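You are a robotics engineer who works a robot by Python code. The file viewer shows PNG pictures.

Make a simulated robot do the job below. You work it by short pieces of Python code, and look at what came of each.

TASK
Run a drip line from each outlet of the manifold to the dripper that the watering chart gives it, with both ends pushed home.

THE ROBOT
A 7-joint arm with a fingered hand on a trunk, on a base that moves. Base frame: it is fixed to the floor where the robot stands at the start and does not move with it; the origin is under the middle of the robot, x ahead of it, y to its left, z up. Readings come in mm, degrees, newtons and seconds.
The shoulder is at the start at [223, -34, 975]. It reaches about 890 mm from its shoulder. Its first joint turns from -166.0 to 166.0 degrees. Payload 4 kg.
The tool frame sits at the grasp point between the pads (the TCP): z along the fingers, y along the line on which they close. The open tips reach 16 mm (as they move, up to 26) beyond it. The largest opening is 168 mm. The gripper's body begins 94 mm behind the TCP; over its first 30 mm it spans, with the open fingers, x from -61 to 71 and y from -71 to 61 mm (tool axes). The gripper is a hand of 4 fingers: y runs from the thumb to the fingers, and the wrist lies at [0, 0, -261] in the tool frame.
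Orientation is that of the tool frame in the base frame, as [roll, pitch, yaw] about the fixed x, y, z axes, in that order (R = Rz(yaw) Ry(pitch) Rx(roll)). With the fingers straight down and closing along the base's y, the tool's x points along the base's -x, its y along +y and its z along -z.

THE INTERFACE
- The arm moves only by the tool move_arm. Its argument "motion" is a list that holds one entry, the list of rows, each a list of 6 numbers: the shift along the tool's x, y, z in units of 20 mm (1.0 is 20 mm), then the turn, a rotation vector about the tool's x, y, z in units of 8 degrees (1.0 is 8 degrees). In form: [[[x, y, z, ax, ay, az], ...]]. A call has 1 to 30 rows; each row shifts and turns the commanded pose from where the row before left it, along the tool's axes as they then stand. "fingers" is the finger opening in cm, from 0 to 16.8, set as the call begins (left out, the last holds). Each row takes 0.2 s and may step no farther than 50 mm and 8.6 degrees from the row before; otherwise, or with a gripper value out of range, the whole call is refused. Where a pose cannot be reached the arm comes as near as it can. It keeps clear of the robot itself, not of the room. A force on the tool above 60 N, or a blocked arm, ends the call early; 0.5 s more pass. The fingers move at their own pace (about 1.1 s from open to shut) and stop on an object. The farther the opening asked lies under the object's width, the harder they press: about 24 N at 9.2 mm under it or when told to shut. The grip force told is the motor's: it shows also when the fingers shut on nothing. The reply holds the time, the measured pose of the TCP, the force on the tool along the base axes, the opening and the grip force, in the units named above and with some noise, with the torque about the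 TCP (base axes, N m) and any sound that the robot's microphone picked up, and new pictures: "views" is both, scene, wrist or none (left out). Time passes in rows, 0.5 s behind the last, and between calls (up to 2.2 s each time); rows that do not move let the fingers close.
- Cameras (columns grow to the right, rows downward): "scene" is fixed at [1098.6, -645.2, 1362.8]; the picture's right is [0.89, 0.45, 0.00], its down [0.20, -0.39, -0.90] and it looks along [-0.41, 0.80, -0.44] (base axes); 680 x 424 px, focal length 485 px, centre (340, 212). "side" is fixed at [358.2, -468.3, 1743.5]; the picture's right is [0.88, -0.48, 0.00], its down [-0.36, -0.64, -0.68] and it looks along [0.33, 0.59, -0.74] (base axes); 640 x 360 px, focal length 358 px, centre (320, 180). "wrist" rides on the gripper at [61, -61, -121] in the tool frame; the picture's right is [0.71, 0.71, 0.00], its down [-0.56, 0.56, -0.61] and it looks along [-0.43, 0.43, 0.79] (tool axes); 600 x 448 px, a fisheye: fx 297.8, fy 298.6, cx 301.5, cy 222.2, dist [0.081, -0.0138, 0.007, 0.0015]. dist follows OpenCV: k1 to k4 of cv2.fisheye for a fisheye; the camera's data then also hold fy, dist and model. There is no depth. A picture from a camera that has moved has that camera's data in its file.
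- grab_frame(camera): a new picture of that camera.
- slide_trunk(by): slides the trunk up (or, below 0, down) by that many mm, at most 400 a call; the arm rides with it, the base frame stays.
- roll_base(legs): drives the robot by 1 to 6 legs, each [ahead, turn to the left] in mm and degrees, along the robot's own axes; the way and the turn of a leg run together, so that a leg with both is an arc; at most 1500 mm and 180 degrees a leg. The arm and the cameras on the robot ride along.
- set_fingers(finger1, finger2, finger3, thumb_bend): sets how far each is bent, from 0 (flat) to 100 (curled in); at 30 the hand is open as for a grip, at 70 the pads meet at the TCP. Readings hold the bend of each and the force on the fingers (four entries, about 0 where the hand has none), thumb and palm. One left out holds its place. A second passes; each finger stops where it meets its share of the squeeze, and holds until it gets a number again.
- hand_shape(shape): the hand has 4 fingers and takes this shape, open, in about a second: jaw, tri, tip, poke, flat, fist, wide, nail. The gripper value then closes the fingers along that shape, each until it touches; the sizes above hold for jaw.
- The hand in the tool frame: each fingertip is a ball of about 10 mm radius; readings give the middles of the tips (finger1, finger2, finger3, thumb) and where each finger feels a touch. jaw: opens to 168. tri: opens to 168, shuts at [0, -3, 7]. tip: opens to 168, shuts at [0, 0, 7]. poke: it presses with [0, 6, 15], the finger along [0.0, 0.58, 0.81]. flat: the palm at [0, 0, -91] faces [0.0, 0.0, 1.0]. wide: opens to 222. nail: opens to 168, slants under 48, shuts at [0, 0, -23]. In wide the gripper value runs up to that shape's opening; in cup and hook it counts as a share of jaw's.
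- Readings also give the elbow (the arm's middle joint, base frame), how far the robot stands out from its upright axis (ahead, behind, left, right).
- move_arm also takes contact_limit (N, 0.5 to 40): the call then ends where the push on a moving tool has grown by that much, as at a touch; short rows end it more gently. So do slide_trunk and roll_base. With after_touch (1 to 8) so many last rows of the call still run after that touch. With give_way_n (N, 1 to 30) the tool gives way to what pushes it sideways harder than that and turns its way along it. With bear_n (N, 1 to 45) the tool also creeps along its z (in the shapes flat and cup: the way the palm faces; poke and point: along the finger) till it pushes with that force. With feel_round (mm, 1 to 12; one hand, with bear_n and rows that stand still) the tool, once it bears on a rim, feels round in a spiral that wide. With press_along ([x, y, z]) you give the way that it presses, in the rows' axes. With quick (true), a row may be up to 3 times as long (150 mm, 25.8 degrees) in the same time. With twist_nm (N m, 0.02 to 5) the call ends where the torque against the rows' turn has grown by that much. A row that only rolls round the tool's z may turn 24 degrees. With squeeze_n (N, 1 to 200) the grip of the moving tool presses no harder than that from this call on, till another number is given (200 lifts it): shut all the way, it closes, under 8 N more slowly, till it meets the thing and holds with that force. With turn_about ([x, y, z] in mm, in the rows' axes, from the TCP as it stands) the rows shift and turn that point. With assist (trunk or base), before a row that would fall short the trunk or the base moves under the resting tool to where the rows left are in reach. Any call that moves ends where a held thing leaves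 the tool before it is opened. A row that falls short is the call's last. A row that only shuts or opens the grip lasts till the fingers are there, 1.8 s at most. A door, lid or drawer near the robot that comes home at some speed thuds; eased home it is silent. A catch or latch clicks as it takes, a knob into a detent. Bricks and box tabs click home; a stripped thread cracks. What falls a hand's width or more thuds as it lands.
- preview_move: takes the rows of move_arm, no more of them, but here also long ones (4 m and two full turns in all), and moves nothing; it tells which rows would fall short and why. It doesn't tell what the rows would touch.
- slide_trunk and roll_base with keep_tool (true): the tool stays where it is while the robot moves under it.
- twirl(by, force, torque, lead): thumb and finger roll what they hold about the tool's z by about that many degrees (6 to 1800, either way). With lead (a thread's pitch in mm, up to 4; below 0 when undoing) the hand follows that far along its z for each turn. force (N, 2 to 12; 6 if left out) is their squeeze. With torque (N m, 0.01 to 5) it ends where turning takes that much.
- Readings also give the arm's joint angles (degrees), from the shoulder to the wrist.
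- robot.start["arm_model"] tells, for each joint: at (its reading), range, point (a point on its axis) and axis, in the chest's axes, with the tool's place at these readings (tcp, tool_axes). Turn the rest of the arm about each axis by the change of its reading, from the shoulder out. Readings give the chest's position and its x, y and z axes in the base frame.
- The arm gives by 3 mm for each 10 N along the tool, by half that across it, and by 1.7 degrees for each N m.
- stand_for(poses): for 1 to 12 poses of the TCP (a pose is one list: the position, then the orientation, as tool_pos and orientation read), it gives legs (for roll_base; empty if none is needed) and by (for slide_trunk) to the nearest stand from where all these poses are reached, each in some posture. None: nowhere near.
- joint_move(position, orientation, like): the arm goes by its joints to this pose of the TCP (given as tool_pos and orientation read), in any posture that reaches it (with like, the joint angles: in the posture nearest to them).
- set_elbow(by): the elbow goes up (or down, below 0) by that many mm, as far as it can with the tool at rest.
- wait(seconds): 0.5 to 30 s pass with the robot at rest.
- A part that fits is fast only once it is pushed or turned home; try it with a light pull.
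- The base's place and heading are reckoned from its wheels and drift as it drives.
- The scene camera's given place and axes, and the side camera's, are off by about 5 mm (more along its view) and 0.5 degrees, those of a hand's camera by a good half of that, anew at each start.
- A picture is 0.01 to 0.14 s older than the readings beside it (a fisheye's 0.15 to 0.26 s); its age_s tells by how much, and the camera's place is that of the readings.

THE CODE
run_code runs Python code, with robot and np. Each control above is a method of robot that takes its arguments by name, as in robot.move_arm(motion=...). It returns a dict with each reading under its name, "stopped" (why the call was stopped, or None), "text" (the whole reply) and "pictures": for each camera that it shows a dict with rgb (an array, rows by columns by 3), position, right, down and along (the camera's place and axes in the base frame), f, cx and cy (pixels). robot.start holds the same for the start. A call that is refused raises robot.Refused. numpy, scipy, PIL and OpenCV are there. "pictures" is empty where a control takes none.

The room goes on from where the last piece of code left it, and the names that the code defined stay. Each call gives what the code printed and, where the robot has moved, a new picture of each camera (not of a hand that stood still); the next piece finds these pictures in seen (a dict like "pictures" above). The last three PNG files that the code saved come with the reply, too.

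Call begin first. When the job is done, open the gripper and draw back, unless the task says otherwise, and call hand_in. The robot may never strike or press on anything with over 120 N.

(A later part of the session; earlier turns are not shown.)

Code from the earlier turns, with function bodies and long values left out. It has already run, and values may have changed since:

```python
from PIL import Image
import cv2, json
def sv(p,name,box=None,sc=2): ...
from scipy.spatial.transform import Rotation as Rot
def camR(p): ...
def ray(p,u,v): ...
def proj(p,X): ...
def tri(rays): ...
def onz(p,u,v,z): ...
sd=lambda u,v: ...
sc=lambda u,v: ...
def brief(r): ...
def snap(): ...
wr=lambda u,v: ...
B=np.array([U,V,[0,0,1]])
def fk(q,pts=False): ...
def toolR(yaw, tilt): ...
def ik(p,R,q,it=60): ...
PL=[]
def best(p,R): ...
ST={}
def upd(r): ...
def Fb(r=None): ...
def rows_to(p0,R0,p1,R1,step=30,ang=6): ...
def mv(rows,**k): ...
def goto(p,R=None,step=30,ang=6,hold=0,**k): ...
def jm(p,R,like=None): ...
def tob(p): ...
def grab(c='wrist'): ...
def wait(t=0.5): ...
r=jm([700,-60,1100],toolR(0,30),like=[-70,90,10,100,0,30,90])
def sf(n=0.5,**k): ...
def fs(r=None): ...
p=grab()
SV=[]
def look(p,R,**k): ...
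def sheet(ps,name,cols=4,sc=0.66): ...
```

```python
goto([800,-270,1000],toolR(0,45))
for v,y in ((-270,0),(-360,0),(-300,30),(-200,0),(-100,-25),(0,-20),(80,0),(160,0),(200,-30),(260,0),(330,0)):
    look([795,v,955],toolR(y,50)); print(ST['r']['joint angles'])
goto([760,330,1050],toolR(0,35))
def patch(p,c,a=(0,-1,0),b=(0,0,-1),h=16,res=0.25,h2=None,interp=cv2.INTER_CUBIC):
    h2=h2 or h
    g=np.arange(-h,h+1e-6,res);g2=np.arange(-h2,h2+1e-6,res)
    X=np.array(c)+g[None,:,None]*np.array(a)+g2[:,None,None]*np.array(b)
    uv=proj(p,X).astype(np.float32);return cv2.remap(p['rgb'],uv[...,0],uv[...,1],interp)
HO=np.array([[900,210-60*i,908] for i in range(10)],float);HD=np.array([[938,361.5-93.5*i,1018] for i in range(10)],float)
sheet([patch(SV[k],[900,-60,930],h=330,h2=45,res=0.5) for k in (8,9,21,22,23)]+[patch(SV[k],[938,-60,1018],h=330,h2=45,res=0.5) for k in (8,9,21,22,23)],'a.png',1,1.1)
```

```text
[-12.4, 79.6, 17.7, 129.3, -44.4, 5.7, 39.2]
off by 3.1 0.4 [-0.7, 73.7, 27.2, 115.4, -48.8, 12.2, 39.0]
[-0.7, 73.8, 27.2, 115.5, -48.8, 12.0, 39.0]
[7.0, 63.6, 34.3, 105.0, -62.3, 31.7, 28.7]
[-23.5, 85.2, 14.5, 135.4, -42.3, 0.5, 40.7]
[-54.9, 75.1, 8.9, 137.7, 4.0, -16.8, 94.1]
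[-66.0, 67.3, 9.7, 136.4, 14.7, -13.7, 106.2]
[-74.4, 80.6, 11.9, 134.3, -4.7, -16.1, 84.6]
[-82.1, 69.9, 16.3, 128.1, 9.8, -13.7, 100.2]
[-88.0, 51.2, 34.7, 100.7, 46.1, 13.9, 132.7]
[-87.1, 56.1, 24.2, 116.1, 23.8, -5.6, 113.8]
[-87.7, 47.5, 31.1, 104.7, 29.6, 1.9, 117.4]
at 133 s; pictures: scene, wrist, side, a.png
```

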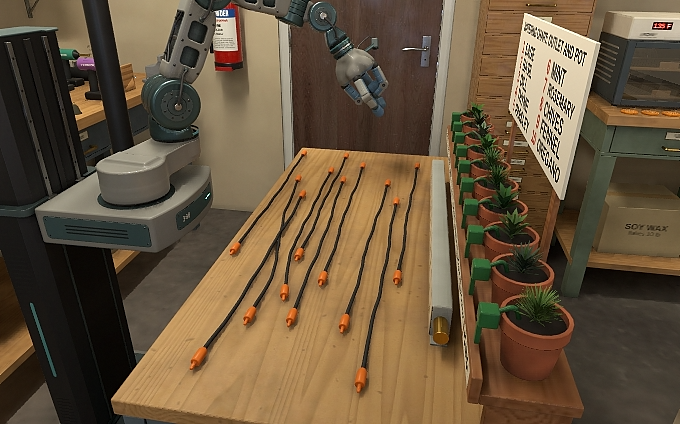

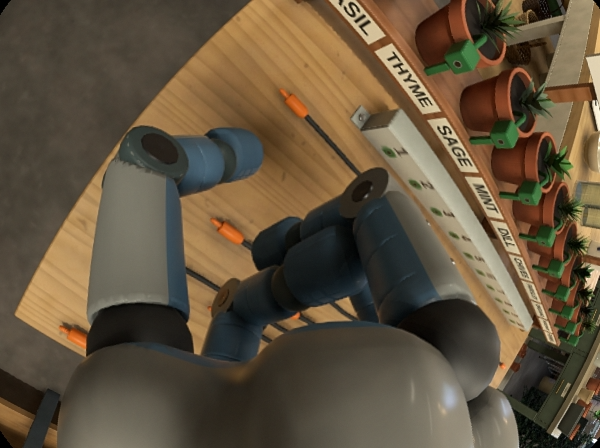

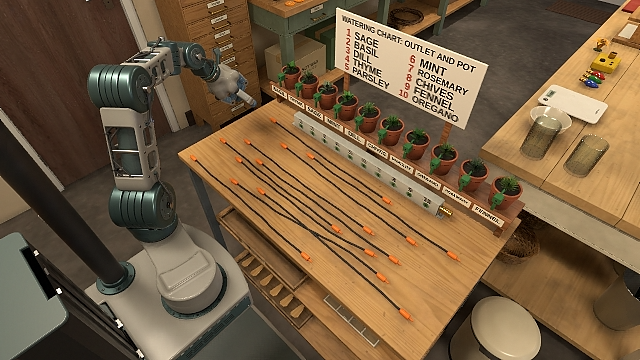

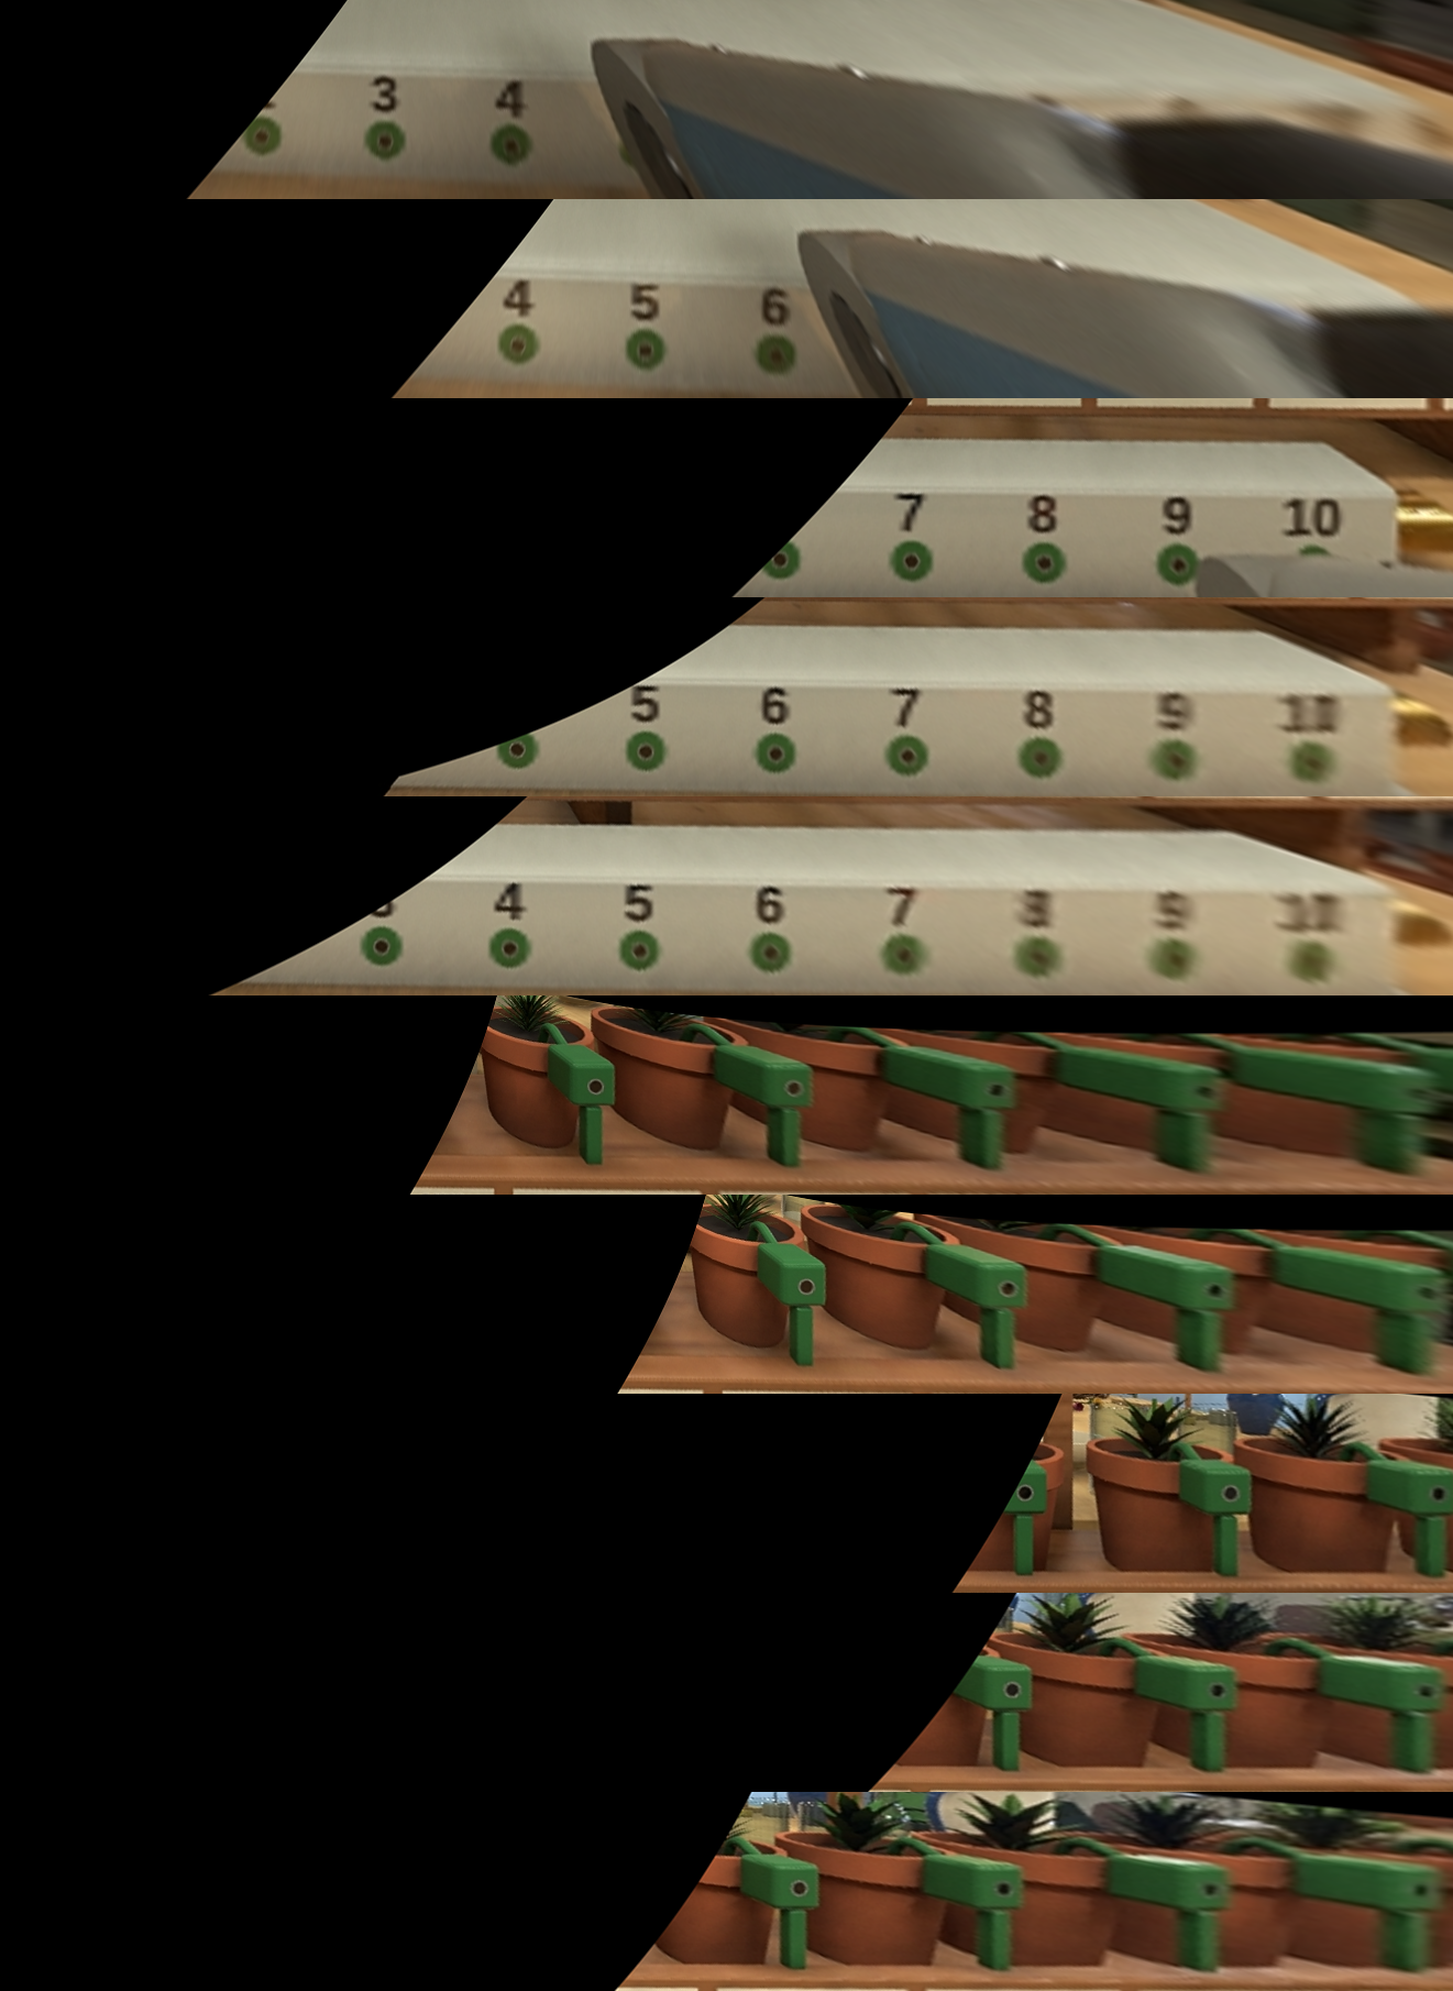

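```python
from scipy.optimize import least_squares
CAL=np.zeros(6)
def cal(p,c=None):
    c=CAL if c is None else c
    q=dict(p);Rc=camR(p).T
    q['position']=p['position']+Rc@c[:3];Rn=Rc@Rot.from_rotvec(np.radians(c[3:6])).as_matrix()
    q['right'],q['down'],q['along']=Rn.T;return q
def templ(kind,res=0.25):
    h=11 if kind=='o' else 6
    g=np.arange(-h,h+1e-6,res);rr=np.hypot(g[None],g[:,None]);T=np.zeros(rr.shape+(3,),np.float32)
    if kind=='o': T[:]=(140,130,110);T[rr<9]=(50,85,35);T[rr<3.6]=(100,100,80);T[rr<2.9]=(40,28,15)
    else: T[:]=(40,85,40);T[rr<3.9]=(105,105,85);T[rr<2.9]=(30,22,12)
    return cv2.GaussianBlur(T,(0,0),0.6/res),h
TP={k:templ(k) for k in 'od'}
def subpk(M):
    _,mx,_,(x,y)=cv2.minMaxLoc(M)
    if 0<x<M.shape[1]-1 and 0<y<M.shape[0]-1:
        dx=(M[y,x-1]-M[y,x+1])/(2*(M[y,x-1]-2*mx+M[y,x+1])-1e-12);dy=(M[y-1,x]-M[y+1,x])/(2*(M[y-1,x]-2*mx+M[y+1,x])-1e-12)
        return mx,x+dx,y+dy
    return -1,x,y
def dethole(p,c,kind,sr=12):
    T,h=TP[kind];d=np.array(c)-p['position'];dist=np.linalg.norm(d);cosv=d[0]/dist
    uv=proj(p,c)
    if not(12<uv[0]<588 and 12<uv[1]<436) or dist/298/max(cosv,1e-3)>(2.2 if kind=='o' else 1.3): return None
    P=patch(p,c,h=h+sr).astype(np.float32)
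    M=cv2.matchTemplate(P,T,cv2.TM_CCOEFF_NORMED);mx,x,y=subpk(M)
    X=np.array(c)+[0,-(x*.25-sr),-(y*.25-sr)]
    return mx,proj(p,X),X
HO=np.array([[903,212-59.3*i,903] for i in range(10)],float);HD=np.array([[938,358-93.5*i,1021] for i in range(10)],float)
def allobs(sr):
    ob=[]
    for k,p in enumerate(SV):
        pc=cal(p)
        for j,c in enumerate(np.vstack([HO,HD])):
            o=dethole(pc,c,'o' if j<10 else 'd',sr)
            if o and o[0]>(0.8 if j<10 else 0.7): ob.append((k,j,o[1],o[0]))
    return ob
def ba(ob):
    global CAL,HO,HD
    ks=sorted(set(o[0] for o in ob));idx={k:[i for i,o in enumerate(ob) if o[0]==k] for k in ks}
    J=np.array([o[1] for o in ob]);UV=np.array([o[2] for o in ob]);H0=np.vstack([HO,HD])
    def f(x):
        H=x[6:].reshape(-1,3);res=np.zeros((len(ob),2))
        for k in ks: res[idx[k]]=proj(cal(SV[k],x[:6]),H[J[idx[k]]])-UV[idx[k]]
        return np.r_[res.ravel(),x[:3]/3*.4,x[3:6]/.3*.4,(H-H0).ravel()*.01]
    o=least_squares(f,np.r_[CAL,H0.ravel()],loss='soft_l1',f_scale=0.7);x=o.x
    CAL=x[:6];H=x[6:].reshape(-1,3);HO,HD=H[:10],H[10:]
    e=np.linalg.norm(f(x)[:2*len(ob)].reshape(-1,2),axis=1)
    print(len(ob),'median',np.median(e),'p90',np.percentile(e,90),'CAL',np.round(CAL,2).tolist());return e,J
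for sr in (12,6,3):
    ob=allobs(sr);e,J=ba(ob)
for j,h in enumerate(np.vstack([HO,HD])): print(j,h,(J==j).sum(),np.round(np.median(e[J==j]),2))
```

```text
54 median 0.47305846440364796 p90 1.1145701389677598 CAL [2.02, -0.87, -0.32, 0.06, 0.17, 0.26]
60 median 0.4427872433375514 p90 1.1187463573104903 CAL [2.3, -0.98, -0.1, -0.04, 0.06, 0.22]
59 median 0.4442664622617242 p90 1.1974224524469836 CAL [2.15, -1.06, 0.01, -0.05, 0.09, 0.24]
0 [907.7 213.8 902.8] 4 1.0
1 [905.7 154.6 904.4] 4 0.78
2 [905.6  94.7 903.2] 5 0.83
3 [905.3  34.9 902.4] 4 0.45
4 [904.6 -25.4 902.2] 3 0.47
5 [903.6 -85.7 902.2] 3 0.4
6 [ 902.  -145.7  903. ] 3 0.2
7 [ 901.3 -205.9  903. ] 5 0.41
8 [ 900.6 -265.5  902.7] 5 0.34
9 [ 899.8 -325.5  902.3] 3 0.17
numpy/_core/fromnumeric.py:3860: RuntimeWarning: Mean of empty slice.
  return _methods._mean(a, axis=axis, dtype=dtype,
numpy/_core/_methods.py:144: RuntimeWarning: invalid value encountered in scalar divide
  ret = ret.dtype.type(ret / rcount)
10 [ 938.  358. 1021.] 0 nan
11 [ 938.   264.5 1021. ] 0 nan
12 [ 938.  171. 1021.] 0 nan
13 [ 938.    77.5 1021. ] 0 nan
14 [ 938.  -16. 1021.] 0 nan
15 [ 947.1 -104.  1017.7] 3 0.44
16 [ 944.5 -198.8 1017.9] 3 1.15
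17 [ 942.3 -293.5 1018.4] 5 0.45
18 [ 941.6 -388.6 1018.6] 6 0.76
19 [ 939.6 -482.9 1019.3] 3 0.37
at 133 s; pictures: none, as the robot has not moved
```

```python
HD=np.array([[946.6+(5-i)*1.35,-104+94.8*(5-i),1018] for i in range(10)],float)
def allobs(sr,to=0.75,td=0.55):
    ob=[]
    for k,p in enumerate(SV):
        pc=cal(p)
        for j,c in enumerate(np.vstack([HO,HD])):
            o=dethole(pc,c,'o' if j<10 else 'd',sr)
            if o and o[0]>(to if j<10 else td): ob.append((k,j,o[1],o[0]))
    return ob
for sr in (5,4,3):
    ob=allobs(sr);e,J=ba(ob)
H=np.vstack([HO,HD])
for j,h in enumerate(H): print(j,h,(J==j).sum(),np.round(np.median(e[J==j]),2))
ims=[]
for (k,j,uv,sc_),ee in zip(ob,e):
    P=patch(cal(SV[k]),H[j],h=12,res=0.25).copy();cv2.drawMarker(P,(48,48),(255,0,0),cv2.MARKER_CROSS,6,1);cv2.putText(P,'%d/%d %.1f'%(k,j,ee),(1,10),0,.38,(255,255,255));ims.append(P)
sheet(ims,'a.png',16,1)
```

```text
74 median 0.4513248138384811 p90 1.3139320875238385 CAL [2.5, -1.04, 0.27, -0.08, 0.01, 0.21]
73 median 0.44773728539172003 p90 1.272424795694072 CAL [2.38, -1.14, 0.33, -0.1, 0.04, 0.22]
73 median 0.44639925836052086 p90 1.271980806909948 CAL [2.38, -1.13, 0.33, -0.1, 0.04, 0.22]
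0 [907.7 213.6 902.9] 5 1.02
1 [905.6 154.4 904.1] 4 0.78
2 [905.6  94.5 902.9] 5 0.84
3 [905.3  34.7 902.1] 4 0.44
4 [904.6 -25.6 901.9] 3 0.47
5 [903.6 -85.9 901.8] 3 0.39
6 [ 902.  -145.9  902.6] 3 0.2
7 [ 901.3 -206.1  902.6] 5 0.4
8 [ 900.6 -265.7  902.4] 5 0.36
9 [ 899.8 -325.7  901.9] 3 0.2
10 [ 954.3  371.1 1018.6] 1 0.0
11 [ 948.6  277.2 1019.4] 3 0.45
12 [ 950.6  181.1 1017.4] 4 1.05
13 [ 948.8   86.5 1017.6] 3 0.43
14 [ 947.3   -8.5 1017.6] 2 0.07
15 [ 947.2 -104.2 1017.3] 3 0.39
16 [ 944.5 -199.  1017.6] 3 1.01
17 [ 942.3 -293.7 1018. ] 5 0.45
18 [ 941.6 -388.8 1018.3] 6 0.73
19 [ 939.7 -483.1 1018.8] 3 0.44
at 133 s; pictures: a.png
```

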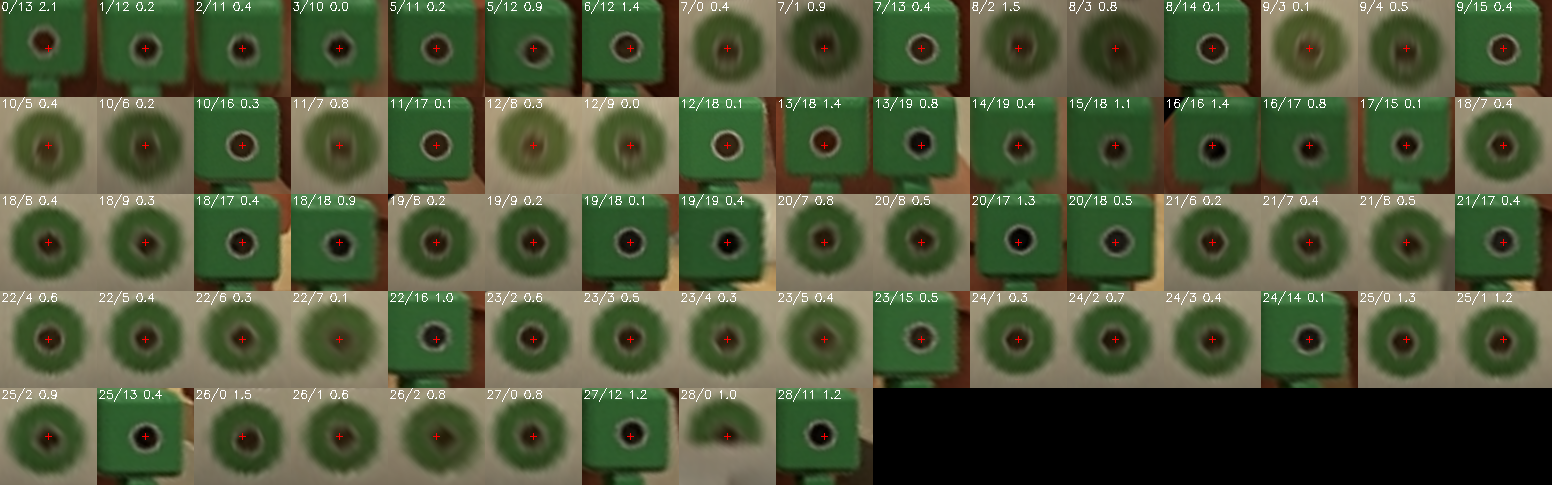

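```python
ob=[o for o in ob if not(o[0]==28 and o[1]==0)]
def holes(x):
    a=np.radians(x[0]);n=np.array([np.cos(a),np.sin(a),0]);l=np.array([-np.sin(a),np.cos(a),0]);i=(4.5-np.arange(10))[:,None]
    return np.vstack([n*x[1]+l*(x[2]+i*x[3])+[0,0,x[4]],n*x[5]+l*(x[6]+i*x[7])+[0,0,x[8]]])
def f(x):
    H=holes(x[6:]);return np.r_[np.concatenate([proj(cal(SV[k],x[:6]),H[j])-uv for k,j,uv,_ in ob]),x[:3]/3*.5,x[3:6]/.3*.5]
o=least_squares(f,np.r_[CAL,-.8,904,-44,60,902.5,946,-44,95,1018],loss='soft_l1',f_scale=.7);x=o.x
print(np.round(x,2).tolist(),np.median(np.abs(o.fun)));print(np.round(np.sqrt(np.diag(np.linalg.inv(o.jac.T@o.jac)))*.6,2).tolist())
CAL=x[:6].copy()
a=np.radians(x[6]);Q=np.array([[np.cos(a),np.sin(a),0],[-np.sin(a),np.cos(a),0],[0,0,1]]);B=Q@B
for p in SV:
    for k in('position','right','down','along','tp','tR'): p[k]=Q@p[k]
H=holes(x[6:])@Q.T;HO,HD=H[:10],H[10:];print(H);upd(ST['r'])
PL=[(Q@a,Q@b) for a,b in PL]
ims=[patch(cal(SV[k]),[PL[n][e][0]+8,PL[n][e][1]+5,885],a=(0,-1,0),b=(-1,0,0),h=50,h2=35,res=0.25) for k,n,e in((6,9,0),(27,9,0),(28,9,0),(9,8,0),(23,8,0),(8,7,0),(12,9,1),(13,8,1),(19,9,1))]
sheet(ims,'a.png',3,1.2)
```

```text
[2.48, -1.3, 0.23, -0.13, -0.01, 0.15, -0.84, 904.35, -42.33, 60.0, 902.34, 947.53, -42.09, 95.08, 1017.72] 0.42583855975848905
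[0.7, 0.72, 0.89, 0.14, 0.12, 0.09, 0.03, 0.42, 0.69, 0.03, 0.99, 0.47, 0.74, 0.04, 1.11]
[[ 904.3  227.7  902.3]
 [ 904.3  167.7  902.3]
 [ 904.3  107.7  902.3]
 [ 904.3   47.7  902.3]
 [ 904.3  -12.3  902.3]
 [ 904.3  -72.3  902.3]
 [ 904.3 -132.3  902.3]
 [ 904.3 -192.3  902.3]
 [ 904.3 -252.3  902.3]
 [ 904.3 -312.3  902.3]
 [ 947.5  385.8 1017.7]
 [ 947.5  290.7 1017.7]
 [ 947.5  195.6 1017.7]
 [ 947.5  100.5 1017.7]
 [ 947.5    5.5 1017.7]
 [ 947.5  -89.6 1017.7]
 [ 947.5 -184.7 1017.7]
 [ 947.5 -279.8 1017.7]
 [ 947.5 -374.9 1017.7]
 [ 947.5 -469.9 1017.7]]
at 133 s; pictures: a.png
```

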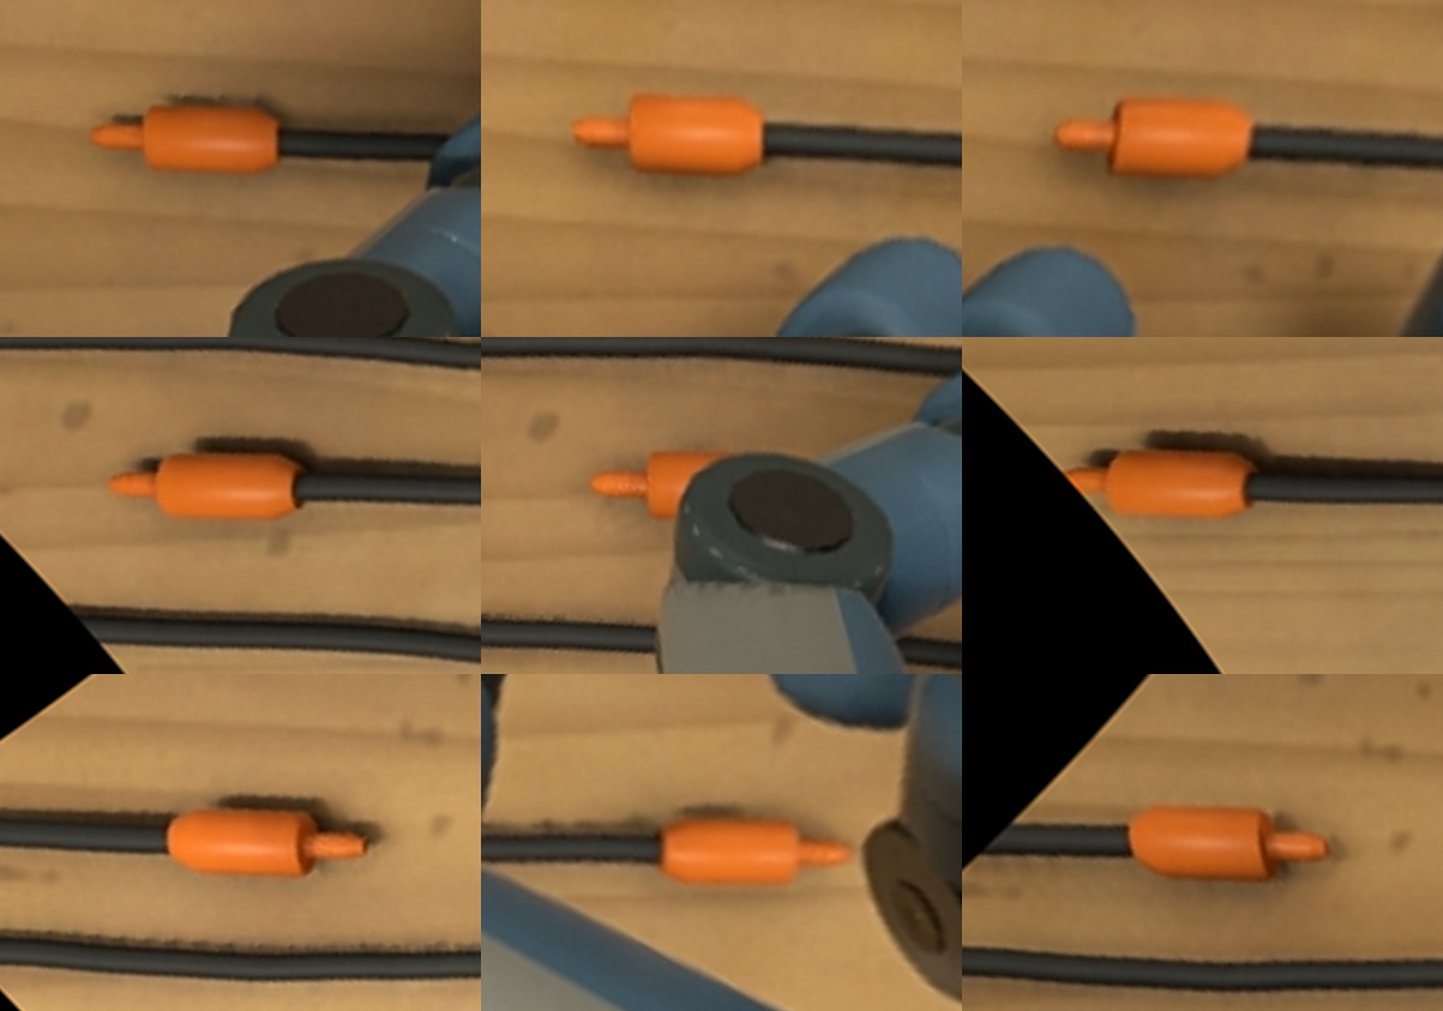

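```python
DIM=np.array([6.5,22,27.5,4.5,2.5,12])  # body r, body len, total len, rear r, nose r, nose len
AN=np.linspace(0,2*np.pi,24,endpoint=False)
def dirv(yaw,pit): 
    y,t=np.radians([yaw,pit]);return np.array([np.cos(y)*np.cos(t),np.sin(y)*np.cos(t),np.sin(t)])
def plugparts(S,d,D=None):
    D=DIM if D is None else D
    a=np.cross(d,[0.01,0.02,1]);a/=np.linalg.norm(a);b=np.cross(d,a);C=np.cos(AN)[:,None]*a+np.sin(AN)[:,None]*b
    body=np.vstack([S+s_*d+r*C for s_,r in((0,D[0]-.4),(-.5,D[0]),(-D[1],D[0]),(-D[2],D[3]))])
    nose=np.vstack([S+s_*d+r*C for s_,r in((0,D[4]),(D[5]-3,D[4]),(D[5],D[4]*.55))])
    return body,nose
def sdpoly(P,G):
    h=cv2.convexHull(P.astype(np.float32),returnPoints=False)[:,0];P=P[h];E=np.roll(P,-1,0)-P;Ln=np.linalg.norm(E,axis=1);k=Ln>1e-6
    N=np.stack([E[k,1],-E[k,0]],1)/Ln[k,None];P=P[k]
    if ((P.mean(0)-P)*N).sum()>0:N=-N
    return (G@N.T-(P*N).sum(1)).max(1)
def alpha(rgb):
    f=rgb.astype(float);R_,G_,B_=f[...,0],f[...,1],f[...,2]
    a=np.clip((0.69-G_/(R_+1e-3))/(0.69-0.50),0,1)*np.clip((R_-45)/25,0,1)
    occ=(B_>R_*1.08)&(B_>22)
    return a,cv2.dilate(occ.astype(np.uint8),np.ones((3,3)))>0
def prep(p,S,d,mar=9,occl=True):
    b,n=plugparts(S,d);uv=proj(p,np.vstack([b,n]));h,w=p['rgb'].shape[:2]
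    x0,y0=np.maximum(uv.min(0)-mar,0).astype(int);x1,y1=np.minimum(uv.max(0)+mar+1,[w,h]).astype(int)
    if x1-x0<5 or y1-y0<5: return None
    a,occ=alpha(p['rgb'][y0:y1,x0:x1]);yy,xx=np.mgrid[y0:y1,x0:x1];G=np.stack([xx.ravel(),yy.ravel()],1).astype(float)
    m=(sdpoly(uv,G)<mar)
    if occl: m&=~occ.ravel()
    if 'mask' in p: m&=~p['mask'][y0:y1,x0:x1].ravel()
    return p,G[m],a.ravel()[m]
def silres(pr,S,d,D=None,sig=0.45):
    p,G,a=pr;b,n=plugparts(S,d,D);sd_=np.minimum(sdpoly(proj(p,b),G),sdpoly(proj(p,n),G))
    return 1/(1+np.exp(np.clip(sd_/sig,-30,30)))-a
def overlay(p,S,d,sc=6,h=40):
    b,n=plugparts(S,d);c=proj(p,S-5*d);x0,y0=(c-h).astype(int)
    M=np.array([[sc,0,-x0*sc],[0,sc,-y0*sc]],float);im=cv2.warpAffine(p['rgb'],M,(2*h*sc,2*h*sc),flags=cv2.INTER_CUBIC)
    for P in(b,n):
        q=(proj(p,P)-[x0,y0])*sc;cv2.polylines(im,[cv2.convexHull(q.round().astype(np.int32))],True,(0,255,255),1)
    return im
def blobinit(p,X,z,rad=25):
    a,_=alpha(p['rgb']);m=((a>.6)&(p['rgb'][...,0]>120)&(p['rgb'][...,2]<0.32*p['rgb'][...,0])).astype(np.uint8)
    n,lab,st,ce=cv2.connectedComponentsWithStats(m);bst=None
    for i in range(1,n):
        if st[i,4]<25: continue
        P=onz(p,*ce[i],z);dd=np.linalg.norm(P[:2]-X[:2])
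        if dd<rad and(bst is None or dd<bst[0]): bst=(dd,P,st[i,4])
    return bst
sets=[((6,27,28,1,4),9,0),((9,0,24),8,0),((12,13,19,14),9,1)]
out=[]
for ks,n,e in sets:
    yaw=90 if e==0 else -90;X=PL[n][e].copy();X[2]=880
    c=blobinit(cal(SV[ks[0]]),X,880,35)[1];x=np.r_[c+12*dirv(yaw,0),yaw,0,DIM]
    for sig in(3,1.5,.6,.45):
        prs=[q for q in(prep(cal(SV[k]),x[:3],dirv(*x[3:5]),12 if sig>1 else 5) for k in ks) if q]
        def f(y):
            y=np.r_[y,x[len(y):]];return np.concatenate([silres(pr,y[:3],dirv(*y[3:5]),y[5:],sig) for pr in prs])
        nn=4 if sig>.5 else 11
        x[:nn]=least_squares(f,x[:nn],loss='soft_l1',f_scale=.3,diff_step=None).x
    print(n,e,np.round(x,1).tolist());out+=[overlay(cal(SV[k]),x[:3],dirv(*x[3:5]),4) for k in ks]
sheet(out,'a.png',4,1)
```

```text
9 0 [868.8, 357.0, 885.7, 88.0, -0.2, 6.8, 22.2, 26.5, 4.6, 2.8, 11.8]
8 0 [827.7, 111.0, 886.3, 89.0, 6.3, 6.8, 20.8, 24.3, 5.6, 2.5, 11.1]
9 1 [850.3, -222.0, 883.5, -91.6, 0.1, 6.9, 21.8, 28.0, 4.1, 2.9, 11.9]
at 133 s; pictures: a.png
```

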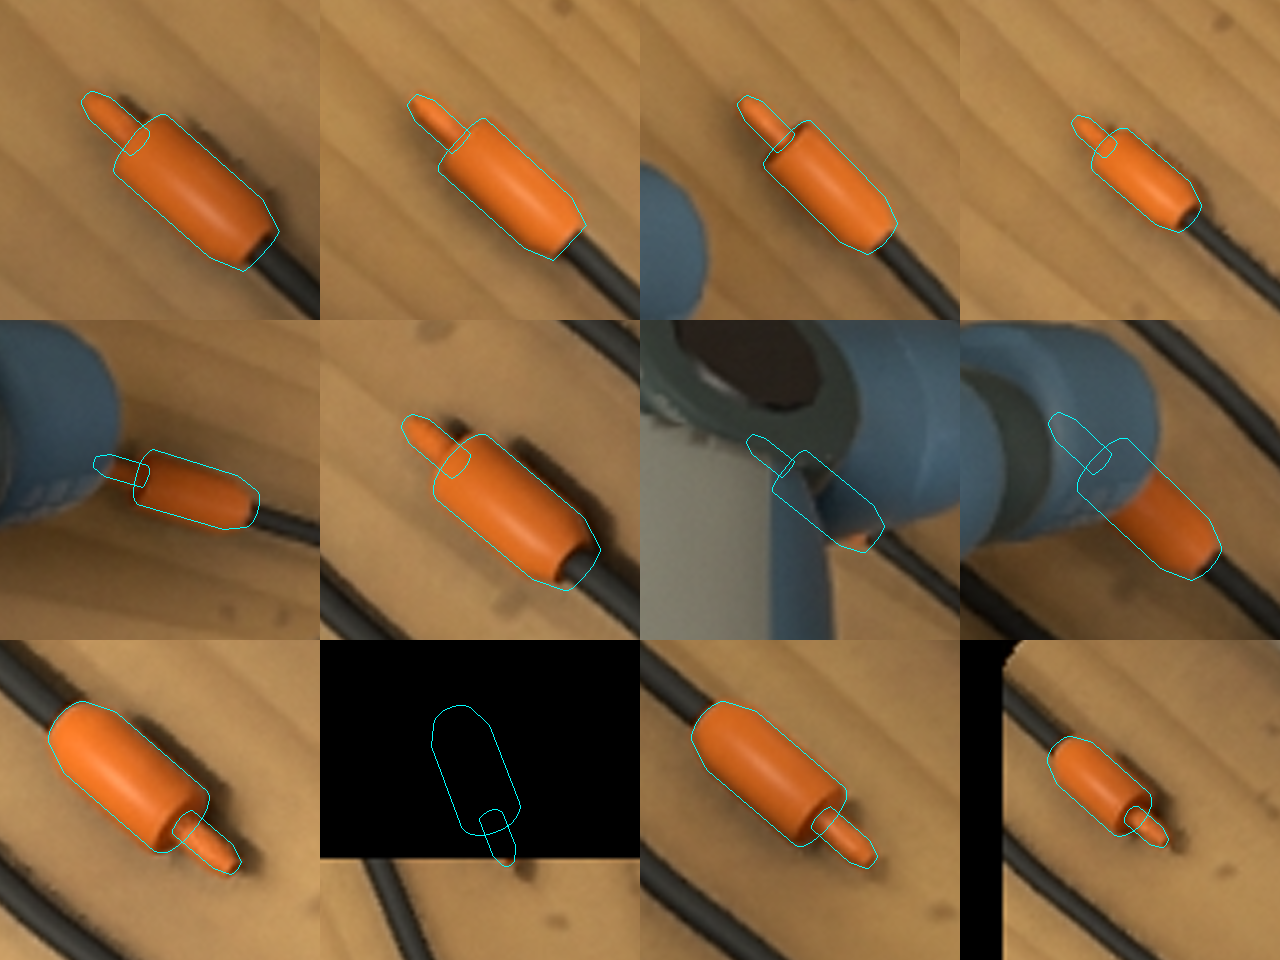

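```python
DIM=np.array([6.8,22,27.3,4.4,2.75,11.9]);ZP=885.
# hand mask = pixels that hardly change over the survey
stack=np.array([p['rgb'] for p in SV]).astype(np.float32)
med=np.median(stack,0);sv(med.astype(np.uint8),'b.png',None,1)
ims=[]
for k in (8,24,23):
    ims.append(patch(cal(SV[k]),[945,SV[k]['tp'][1]+20,960],h=130,h2=70,res=0.5))
for k in (8,24,23):
    ims.append(patch(cal(SV[k]),[935,SV[k]['tp'][1]+20,960],h=130,h2=70,res=0.5))
def ncc(k1,k2,c,h,h2):
    a=patch(cal(SV[k1]),c,h=h,h2=h2,res=.5).astype(float).mean(2);b=patch(cal(SV[k2]),c,h=h,h2=h2,res=.5).astype(float).mean(2)
    return np.corrcoef(a.ravel(),b.ravel())[0,1]
print([(u,round(ncc(8,24,[u,100,962],40,10),2)) for u in range(925,960,3)])
sheet(ims,'a.png',3,1)
```

```text
[(925, np.float64(-0.09)), (928, np.float64(0.1)), (931, np.float64(0.16)), (934, np.float64(0.2)), (937, np.float64(0.26)), (940, np.float64(0.39)), (943, np.float64(0.49)), (946, np.float64(0.39)), (949, np.float64(0.3)), (952, np.float64(0.3)), (955, np.float64(0.3)), (958, np.float64(0.3))]
at 133 s; pictures: b.png, a.png
```

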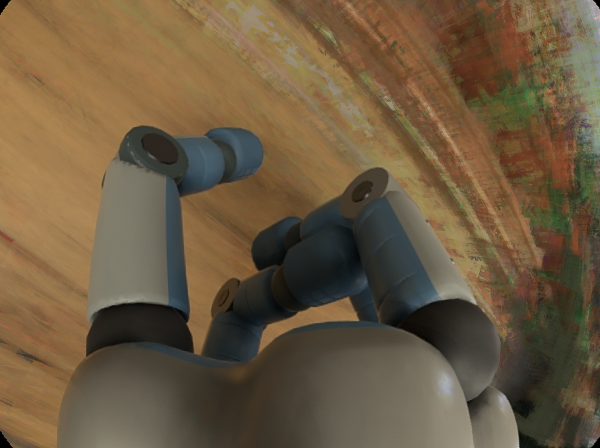

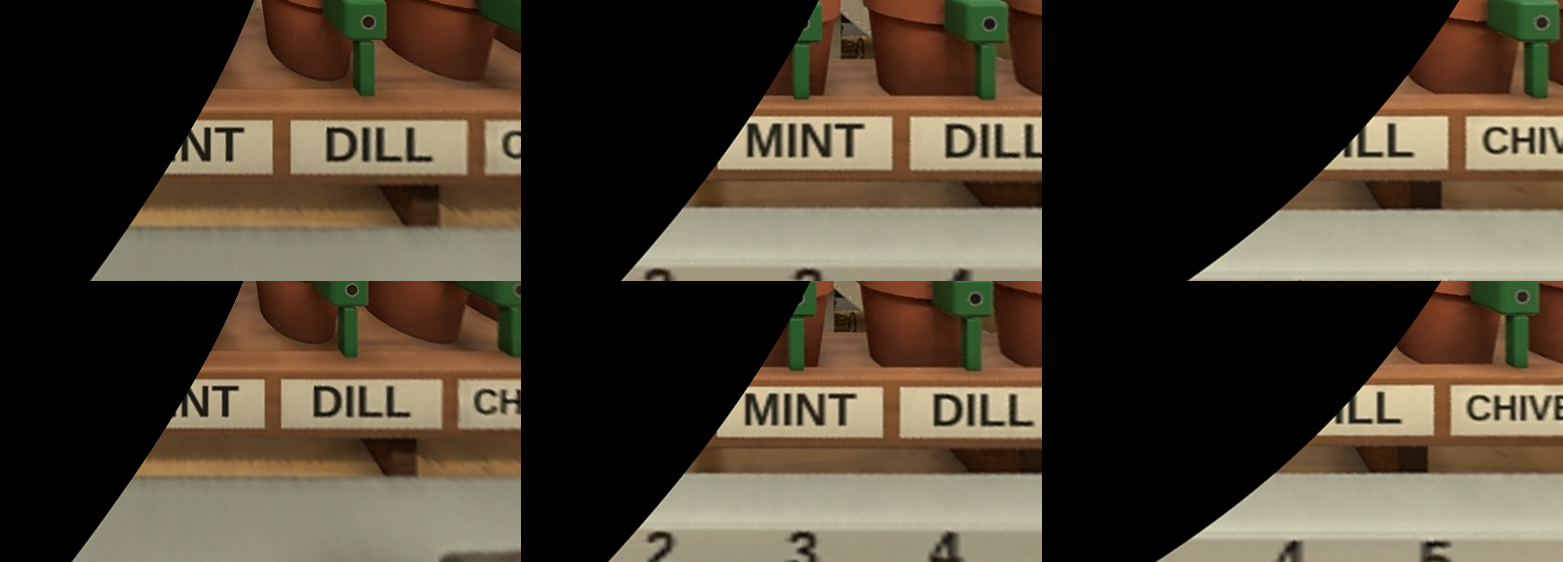

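```python
PZ=np.array([0,0,7.]);TILT=30
def gop(pin,R,**k): return goto(np.array(pin,float)-R@PZ,R,**k)
def pinch(): return ST['p']+ST['R']@PZ
def tips(): return np.array(ST['r']['fingertips'])
R=toolR(90,TILT)
gop([790,340,980],R);print(ST['r']['joint angles'])
sf(1.0,finger2=64,thumb_bend=64,finger1=90);fs()
gop([790,340,900],R,hold=2);print(pinch(),Fb())
r=gop([790,340,882],R,step=2,contact_limit=3);print(r['text'])
wait(.5);print(pinch(),Fb(),(ST['p']+tips()@ST['R'].T))
gop([790,340,930],R)
S=np.array([868.8,357,885]);R=toolR(88,TILT)
gop(S-14*dirv(88,0)+[0,0,45],R);wait(.6);g=grab()
sv(overlay(cal(g),S,dirv(88,0)),'a.png',None,1)
```

```text
[-47.4, 37.3, 32.7, 82.0, -47.4, 48.4, 51.9]
[87.0, 64.0, 100.0, 64.0] [[-16.3, 0.4, -25.7], [0.3, 23.1, 7.4], [22.7, 0.3, -55.3], [0.4, -22.0, 6.9]] [0.1, 0.0, 0.0, 0.0, 0.1, 0.0] 27.0
off by 3.8 0.2 [-51.5, 42.0, 39.7, 88.1, -39.2, 39.0, 39.3]
[789.8 336.5 898.5] [-0.3 -0.3 -0.4]
STOPPED stopped in row 7: the force on the tool changed by as much as was asked; the commanded pose now lies on the row's line, as far along as the tool got
time: 141.1
tool_pos: [661.0, 550.0, 899.1]
orientation: [179.8, -30.6, 106.8]
contact_force: [-0.2, 0.0, 1.5]
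moment: [0.0, 0.05, -0.03]
gripper_width: 27.1
grip_force: 0.3
shape: fingers
bend: [87.0, 64.0, 100.0, 64.0]
finger forces: [0.0, 0.0, 0.0, 0.0, 0.9, 0.0]
fingertips: [[-16.3, 0.4, -25.7], [0.3, 23.1, 7.4], [22.7, 0.3, -55.3], [0.4, -22.0, 6.9]]
touch: [-, -, -, [-5.9, -22.7, 17.5]]
joint angles: [-51.6, 41.8, 40.5, 88.3, -38.8, 37.4, 38.7]
elbow: [511.3, 272.4, 1265.2]
joints allow a turn about the tool's z of: [130.0, -210.0]
trunk travel left (down, up): [-572.0, 18.0]
robot x, y, heading: [220.2, 6.2, 17.4]
stands out: [655.0, 258.0, 413.0, 267.0]
chest position: [220.3, 10.0, 1087.8]
chest axes: [[0.9527, 0.304, 0.0], [-0.304, 0.9527, -0.0001], [0.0, 0.0001, 1.0]]
stopped in row 7: the force on the tool changed by as much as was asked; the commanded pose now lies on the row's line, as far along as the tool got
[791.  340.  893.6] [-0.1 -0.5  1.2] [[791.3 309.4 913.4]
 [814.1 340.5 893.5]
 [791.1 327.9 958.8]
 [769.  340.3 893.8]]
at 144 s; pictures: scene, wrist, side, a.png
```

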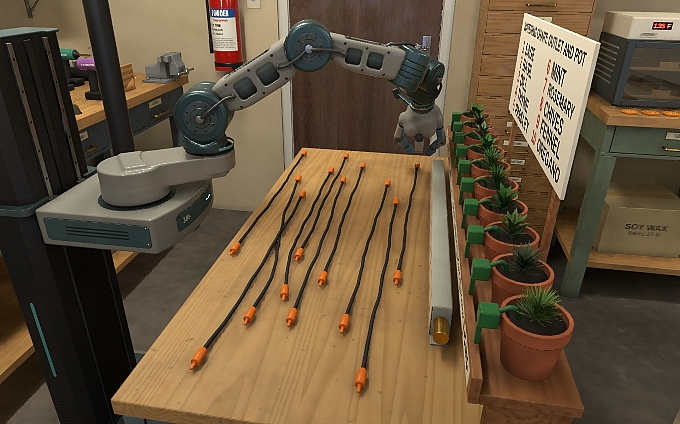

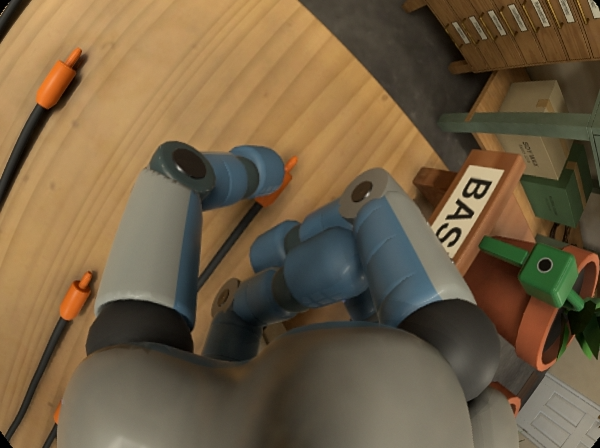

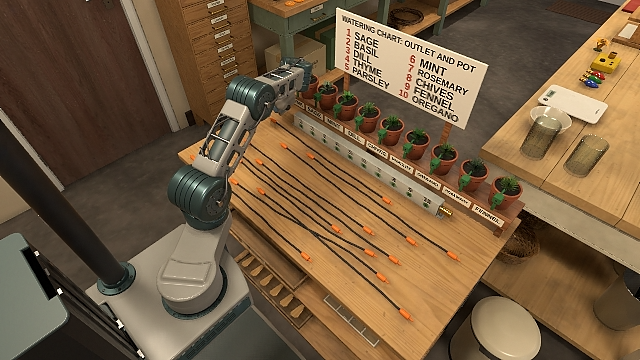

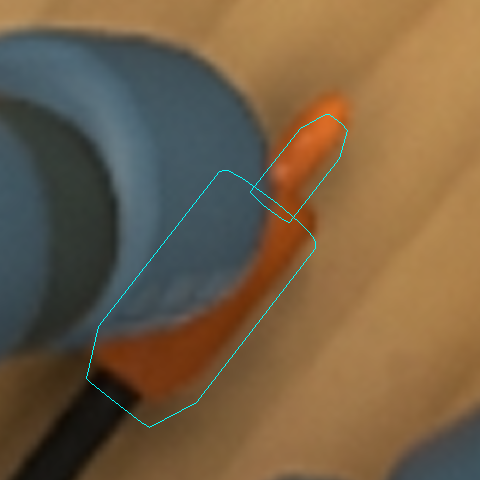

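```python
def fit_table(ps,S,yaw,zfix=None,pit=None,sigs=(2,1,.45)):
    x=np.r_[S,yaw,0.]
    if zfix: x[2]=zfix
    free=[0,1,3]+([] if zfix else [2])+([4] if pit else [])
    for sig in sigs:
        prs=[q for q in(prep(cal(p),x[:3],dirv(*x[3:5]),12 if sig>1 else 6) for p in ps) if q]
        def f(y):
            z=x.copy();z[free]=y;return np.concatenate([silres(pr,z[:3],dirv(*z[3:5]),None,sig) for pr in prs])
        o=least_squares(f,x[free],loss='soft_l1',f_scale=.3);x[free]=o.x
    return x,np.sqrt(np.mean(o.fun**2))
gs=[g]
for off in ([-30,-10,50],[-25,-50,40],[-50,0,30]):
    gop(S-14*dirv(88,0)+off,R);wait(.6);gs.append(grab())
x,e=fit_table(gs,S,88,pit=True);print(x,e)
for q in gs: print(fit_table([q],S,88,zfix=887))
sheet([overlay(cal(q),x[:3],dirv(*x[3:5]),4) for q in gs],'a.png',4,1)
```

```text
off by 4.6 0.3 [-41.8, 36.1, 41.7, 78.8, -44.0, 45.2, 44.1]
[868.7 358.6 882.3  87.2  -0.9] 0.20063307817848272
(array([867. , 359.1, 887. ,  87.5,   0. ]), np.float64(0.19153360827188912))
(array([866.7, 357.5, 887. ,  87.6,   0. ]), np.float64(0.10896713742490909))
(array([866.4, 357.1, 887. ,  88.1,   0. ]), np.float64(0.10962594220188088))
Traceback (most recent call last):
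  File "code18", line 16, in <module>
    for q in gs: print(fit_table([q],S,88,zfix=887))
                       ~~~~~~~~~^^^^^^^^^^^^^^^^^^^
  File "code18", line 10, in fit_table
    o=least_squares(f,x[free],loss='soft_l1',f_scale=.3);x[free]=o.x
  File "code18", line 9, in f
    z=x.copy();z[free]=y;return np.concatenate([silres(pr,z[:3],dirv(*z[3:5]),None,sig) for pr in prs])
                                ~~~~~~~~~~~~~~^^^^^^^^^^^^^^^^^^^^^^^^^^^^^^^^^^^^^^^^^^^^^^^^^^^^^^^^^
ValueError: need at least one array to concatenate
at 149 s; pictures: scene, wrist, side
```

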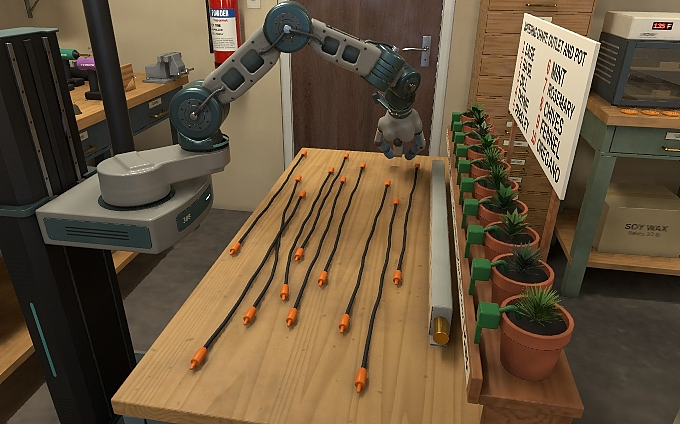

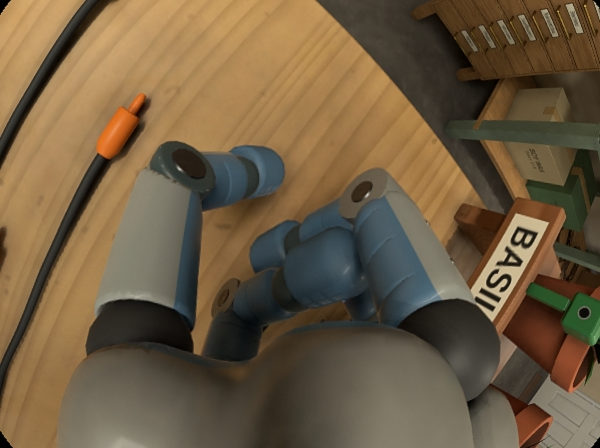

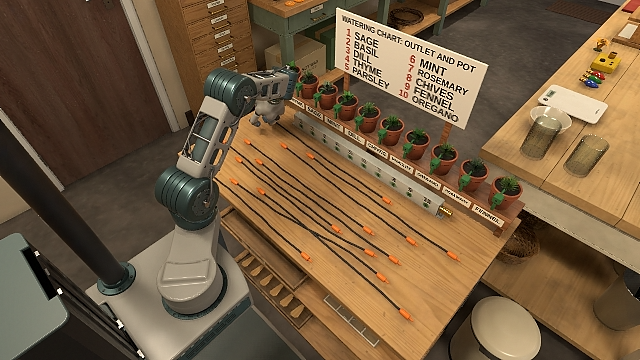

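```python
g=cal(gs[-1]);im=cv2.resize(g['rgb'],None,fx=3,fy=3,interpolation=cv2.INTER_CUBIC)
for t in tips():
    X=g['tp']+g['tR']@t;d=X-g['position'];a=np.cross(d,[0,0,1]);a/=np.linalg.norm(a);b=np.cross(d,a);b/=np.linalg.norm(b)
    P=proj(g,X+10*(np.cos(AN)[:,None]*a+np.sin(AN)[:,None]*b));cv2.polylines(im,[((P+.5)*3).astype(np.int32)],True,(255,255,0),1)
Image.fromarray(im[300:1050,500:1300]).save('a.png')
for q in gs: print(q['tp'],proj(cal(q),S),q['age_s'])
T=np.array([820,330,940.])
for i in range(3):
    gop(T,R);print(pinch()-T,np.degrees(Rot.from_matrix(ST['R']@R.T).as_rotvec()));wait(.5);print('  ',pinch()-T);wait(1);print('  ',pinch()-T)
print(ST['r']['joint angles'])
```

```text
[867.4 340.5 937.4] [284.  174.4] 0.248
[839.  328.  941.1] [324.5 184.5] 0.234
[841.3 291.5 929.8] [360.7 141.3] 0.237
[817.1 339.  921.6] [348.1 221.2] 0.24
[-0.6  2.2 -0.4] [-0.5  0.4 -0.2]
   [-0.9  2.  -0.2]
   [-0.7  2.1 -0.2]
[ 0.6 -1.9 -1.1] [ 0.3 -0.1 -0.1]
   [ 0.5 -1.5 -1.4]
   [ 0.5 -1.6 -1.4]
[0.2 0.8 2.5] [ 0.1 -0.  -0. ]
   [0.3 0.9 2.4]
   [0.3 0.9 2.4]
[-45.7, 36.7, 39.1, 79.4, -44.0, 45.2, 48.4]
at 156 s; pictures: scene, wrist, side, a.png
```

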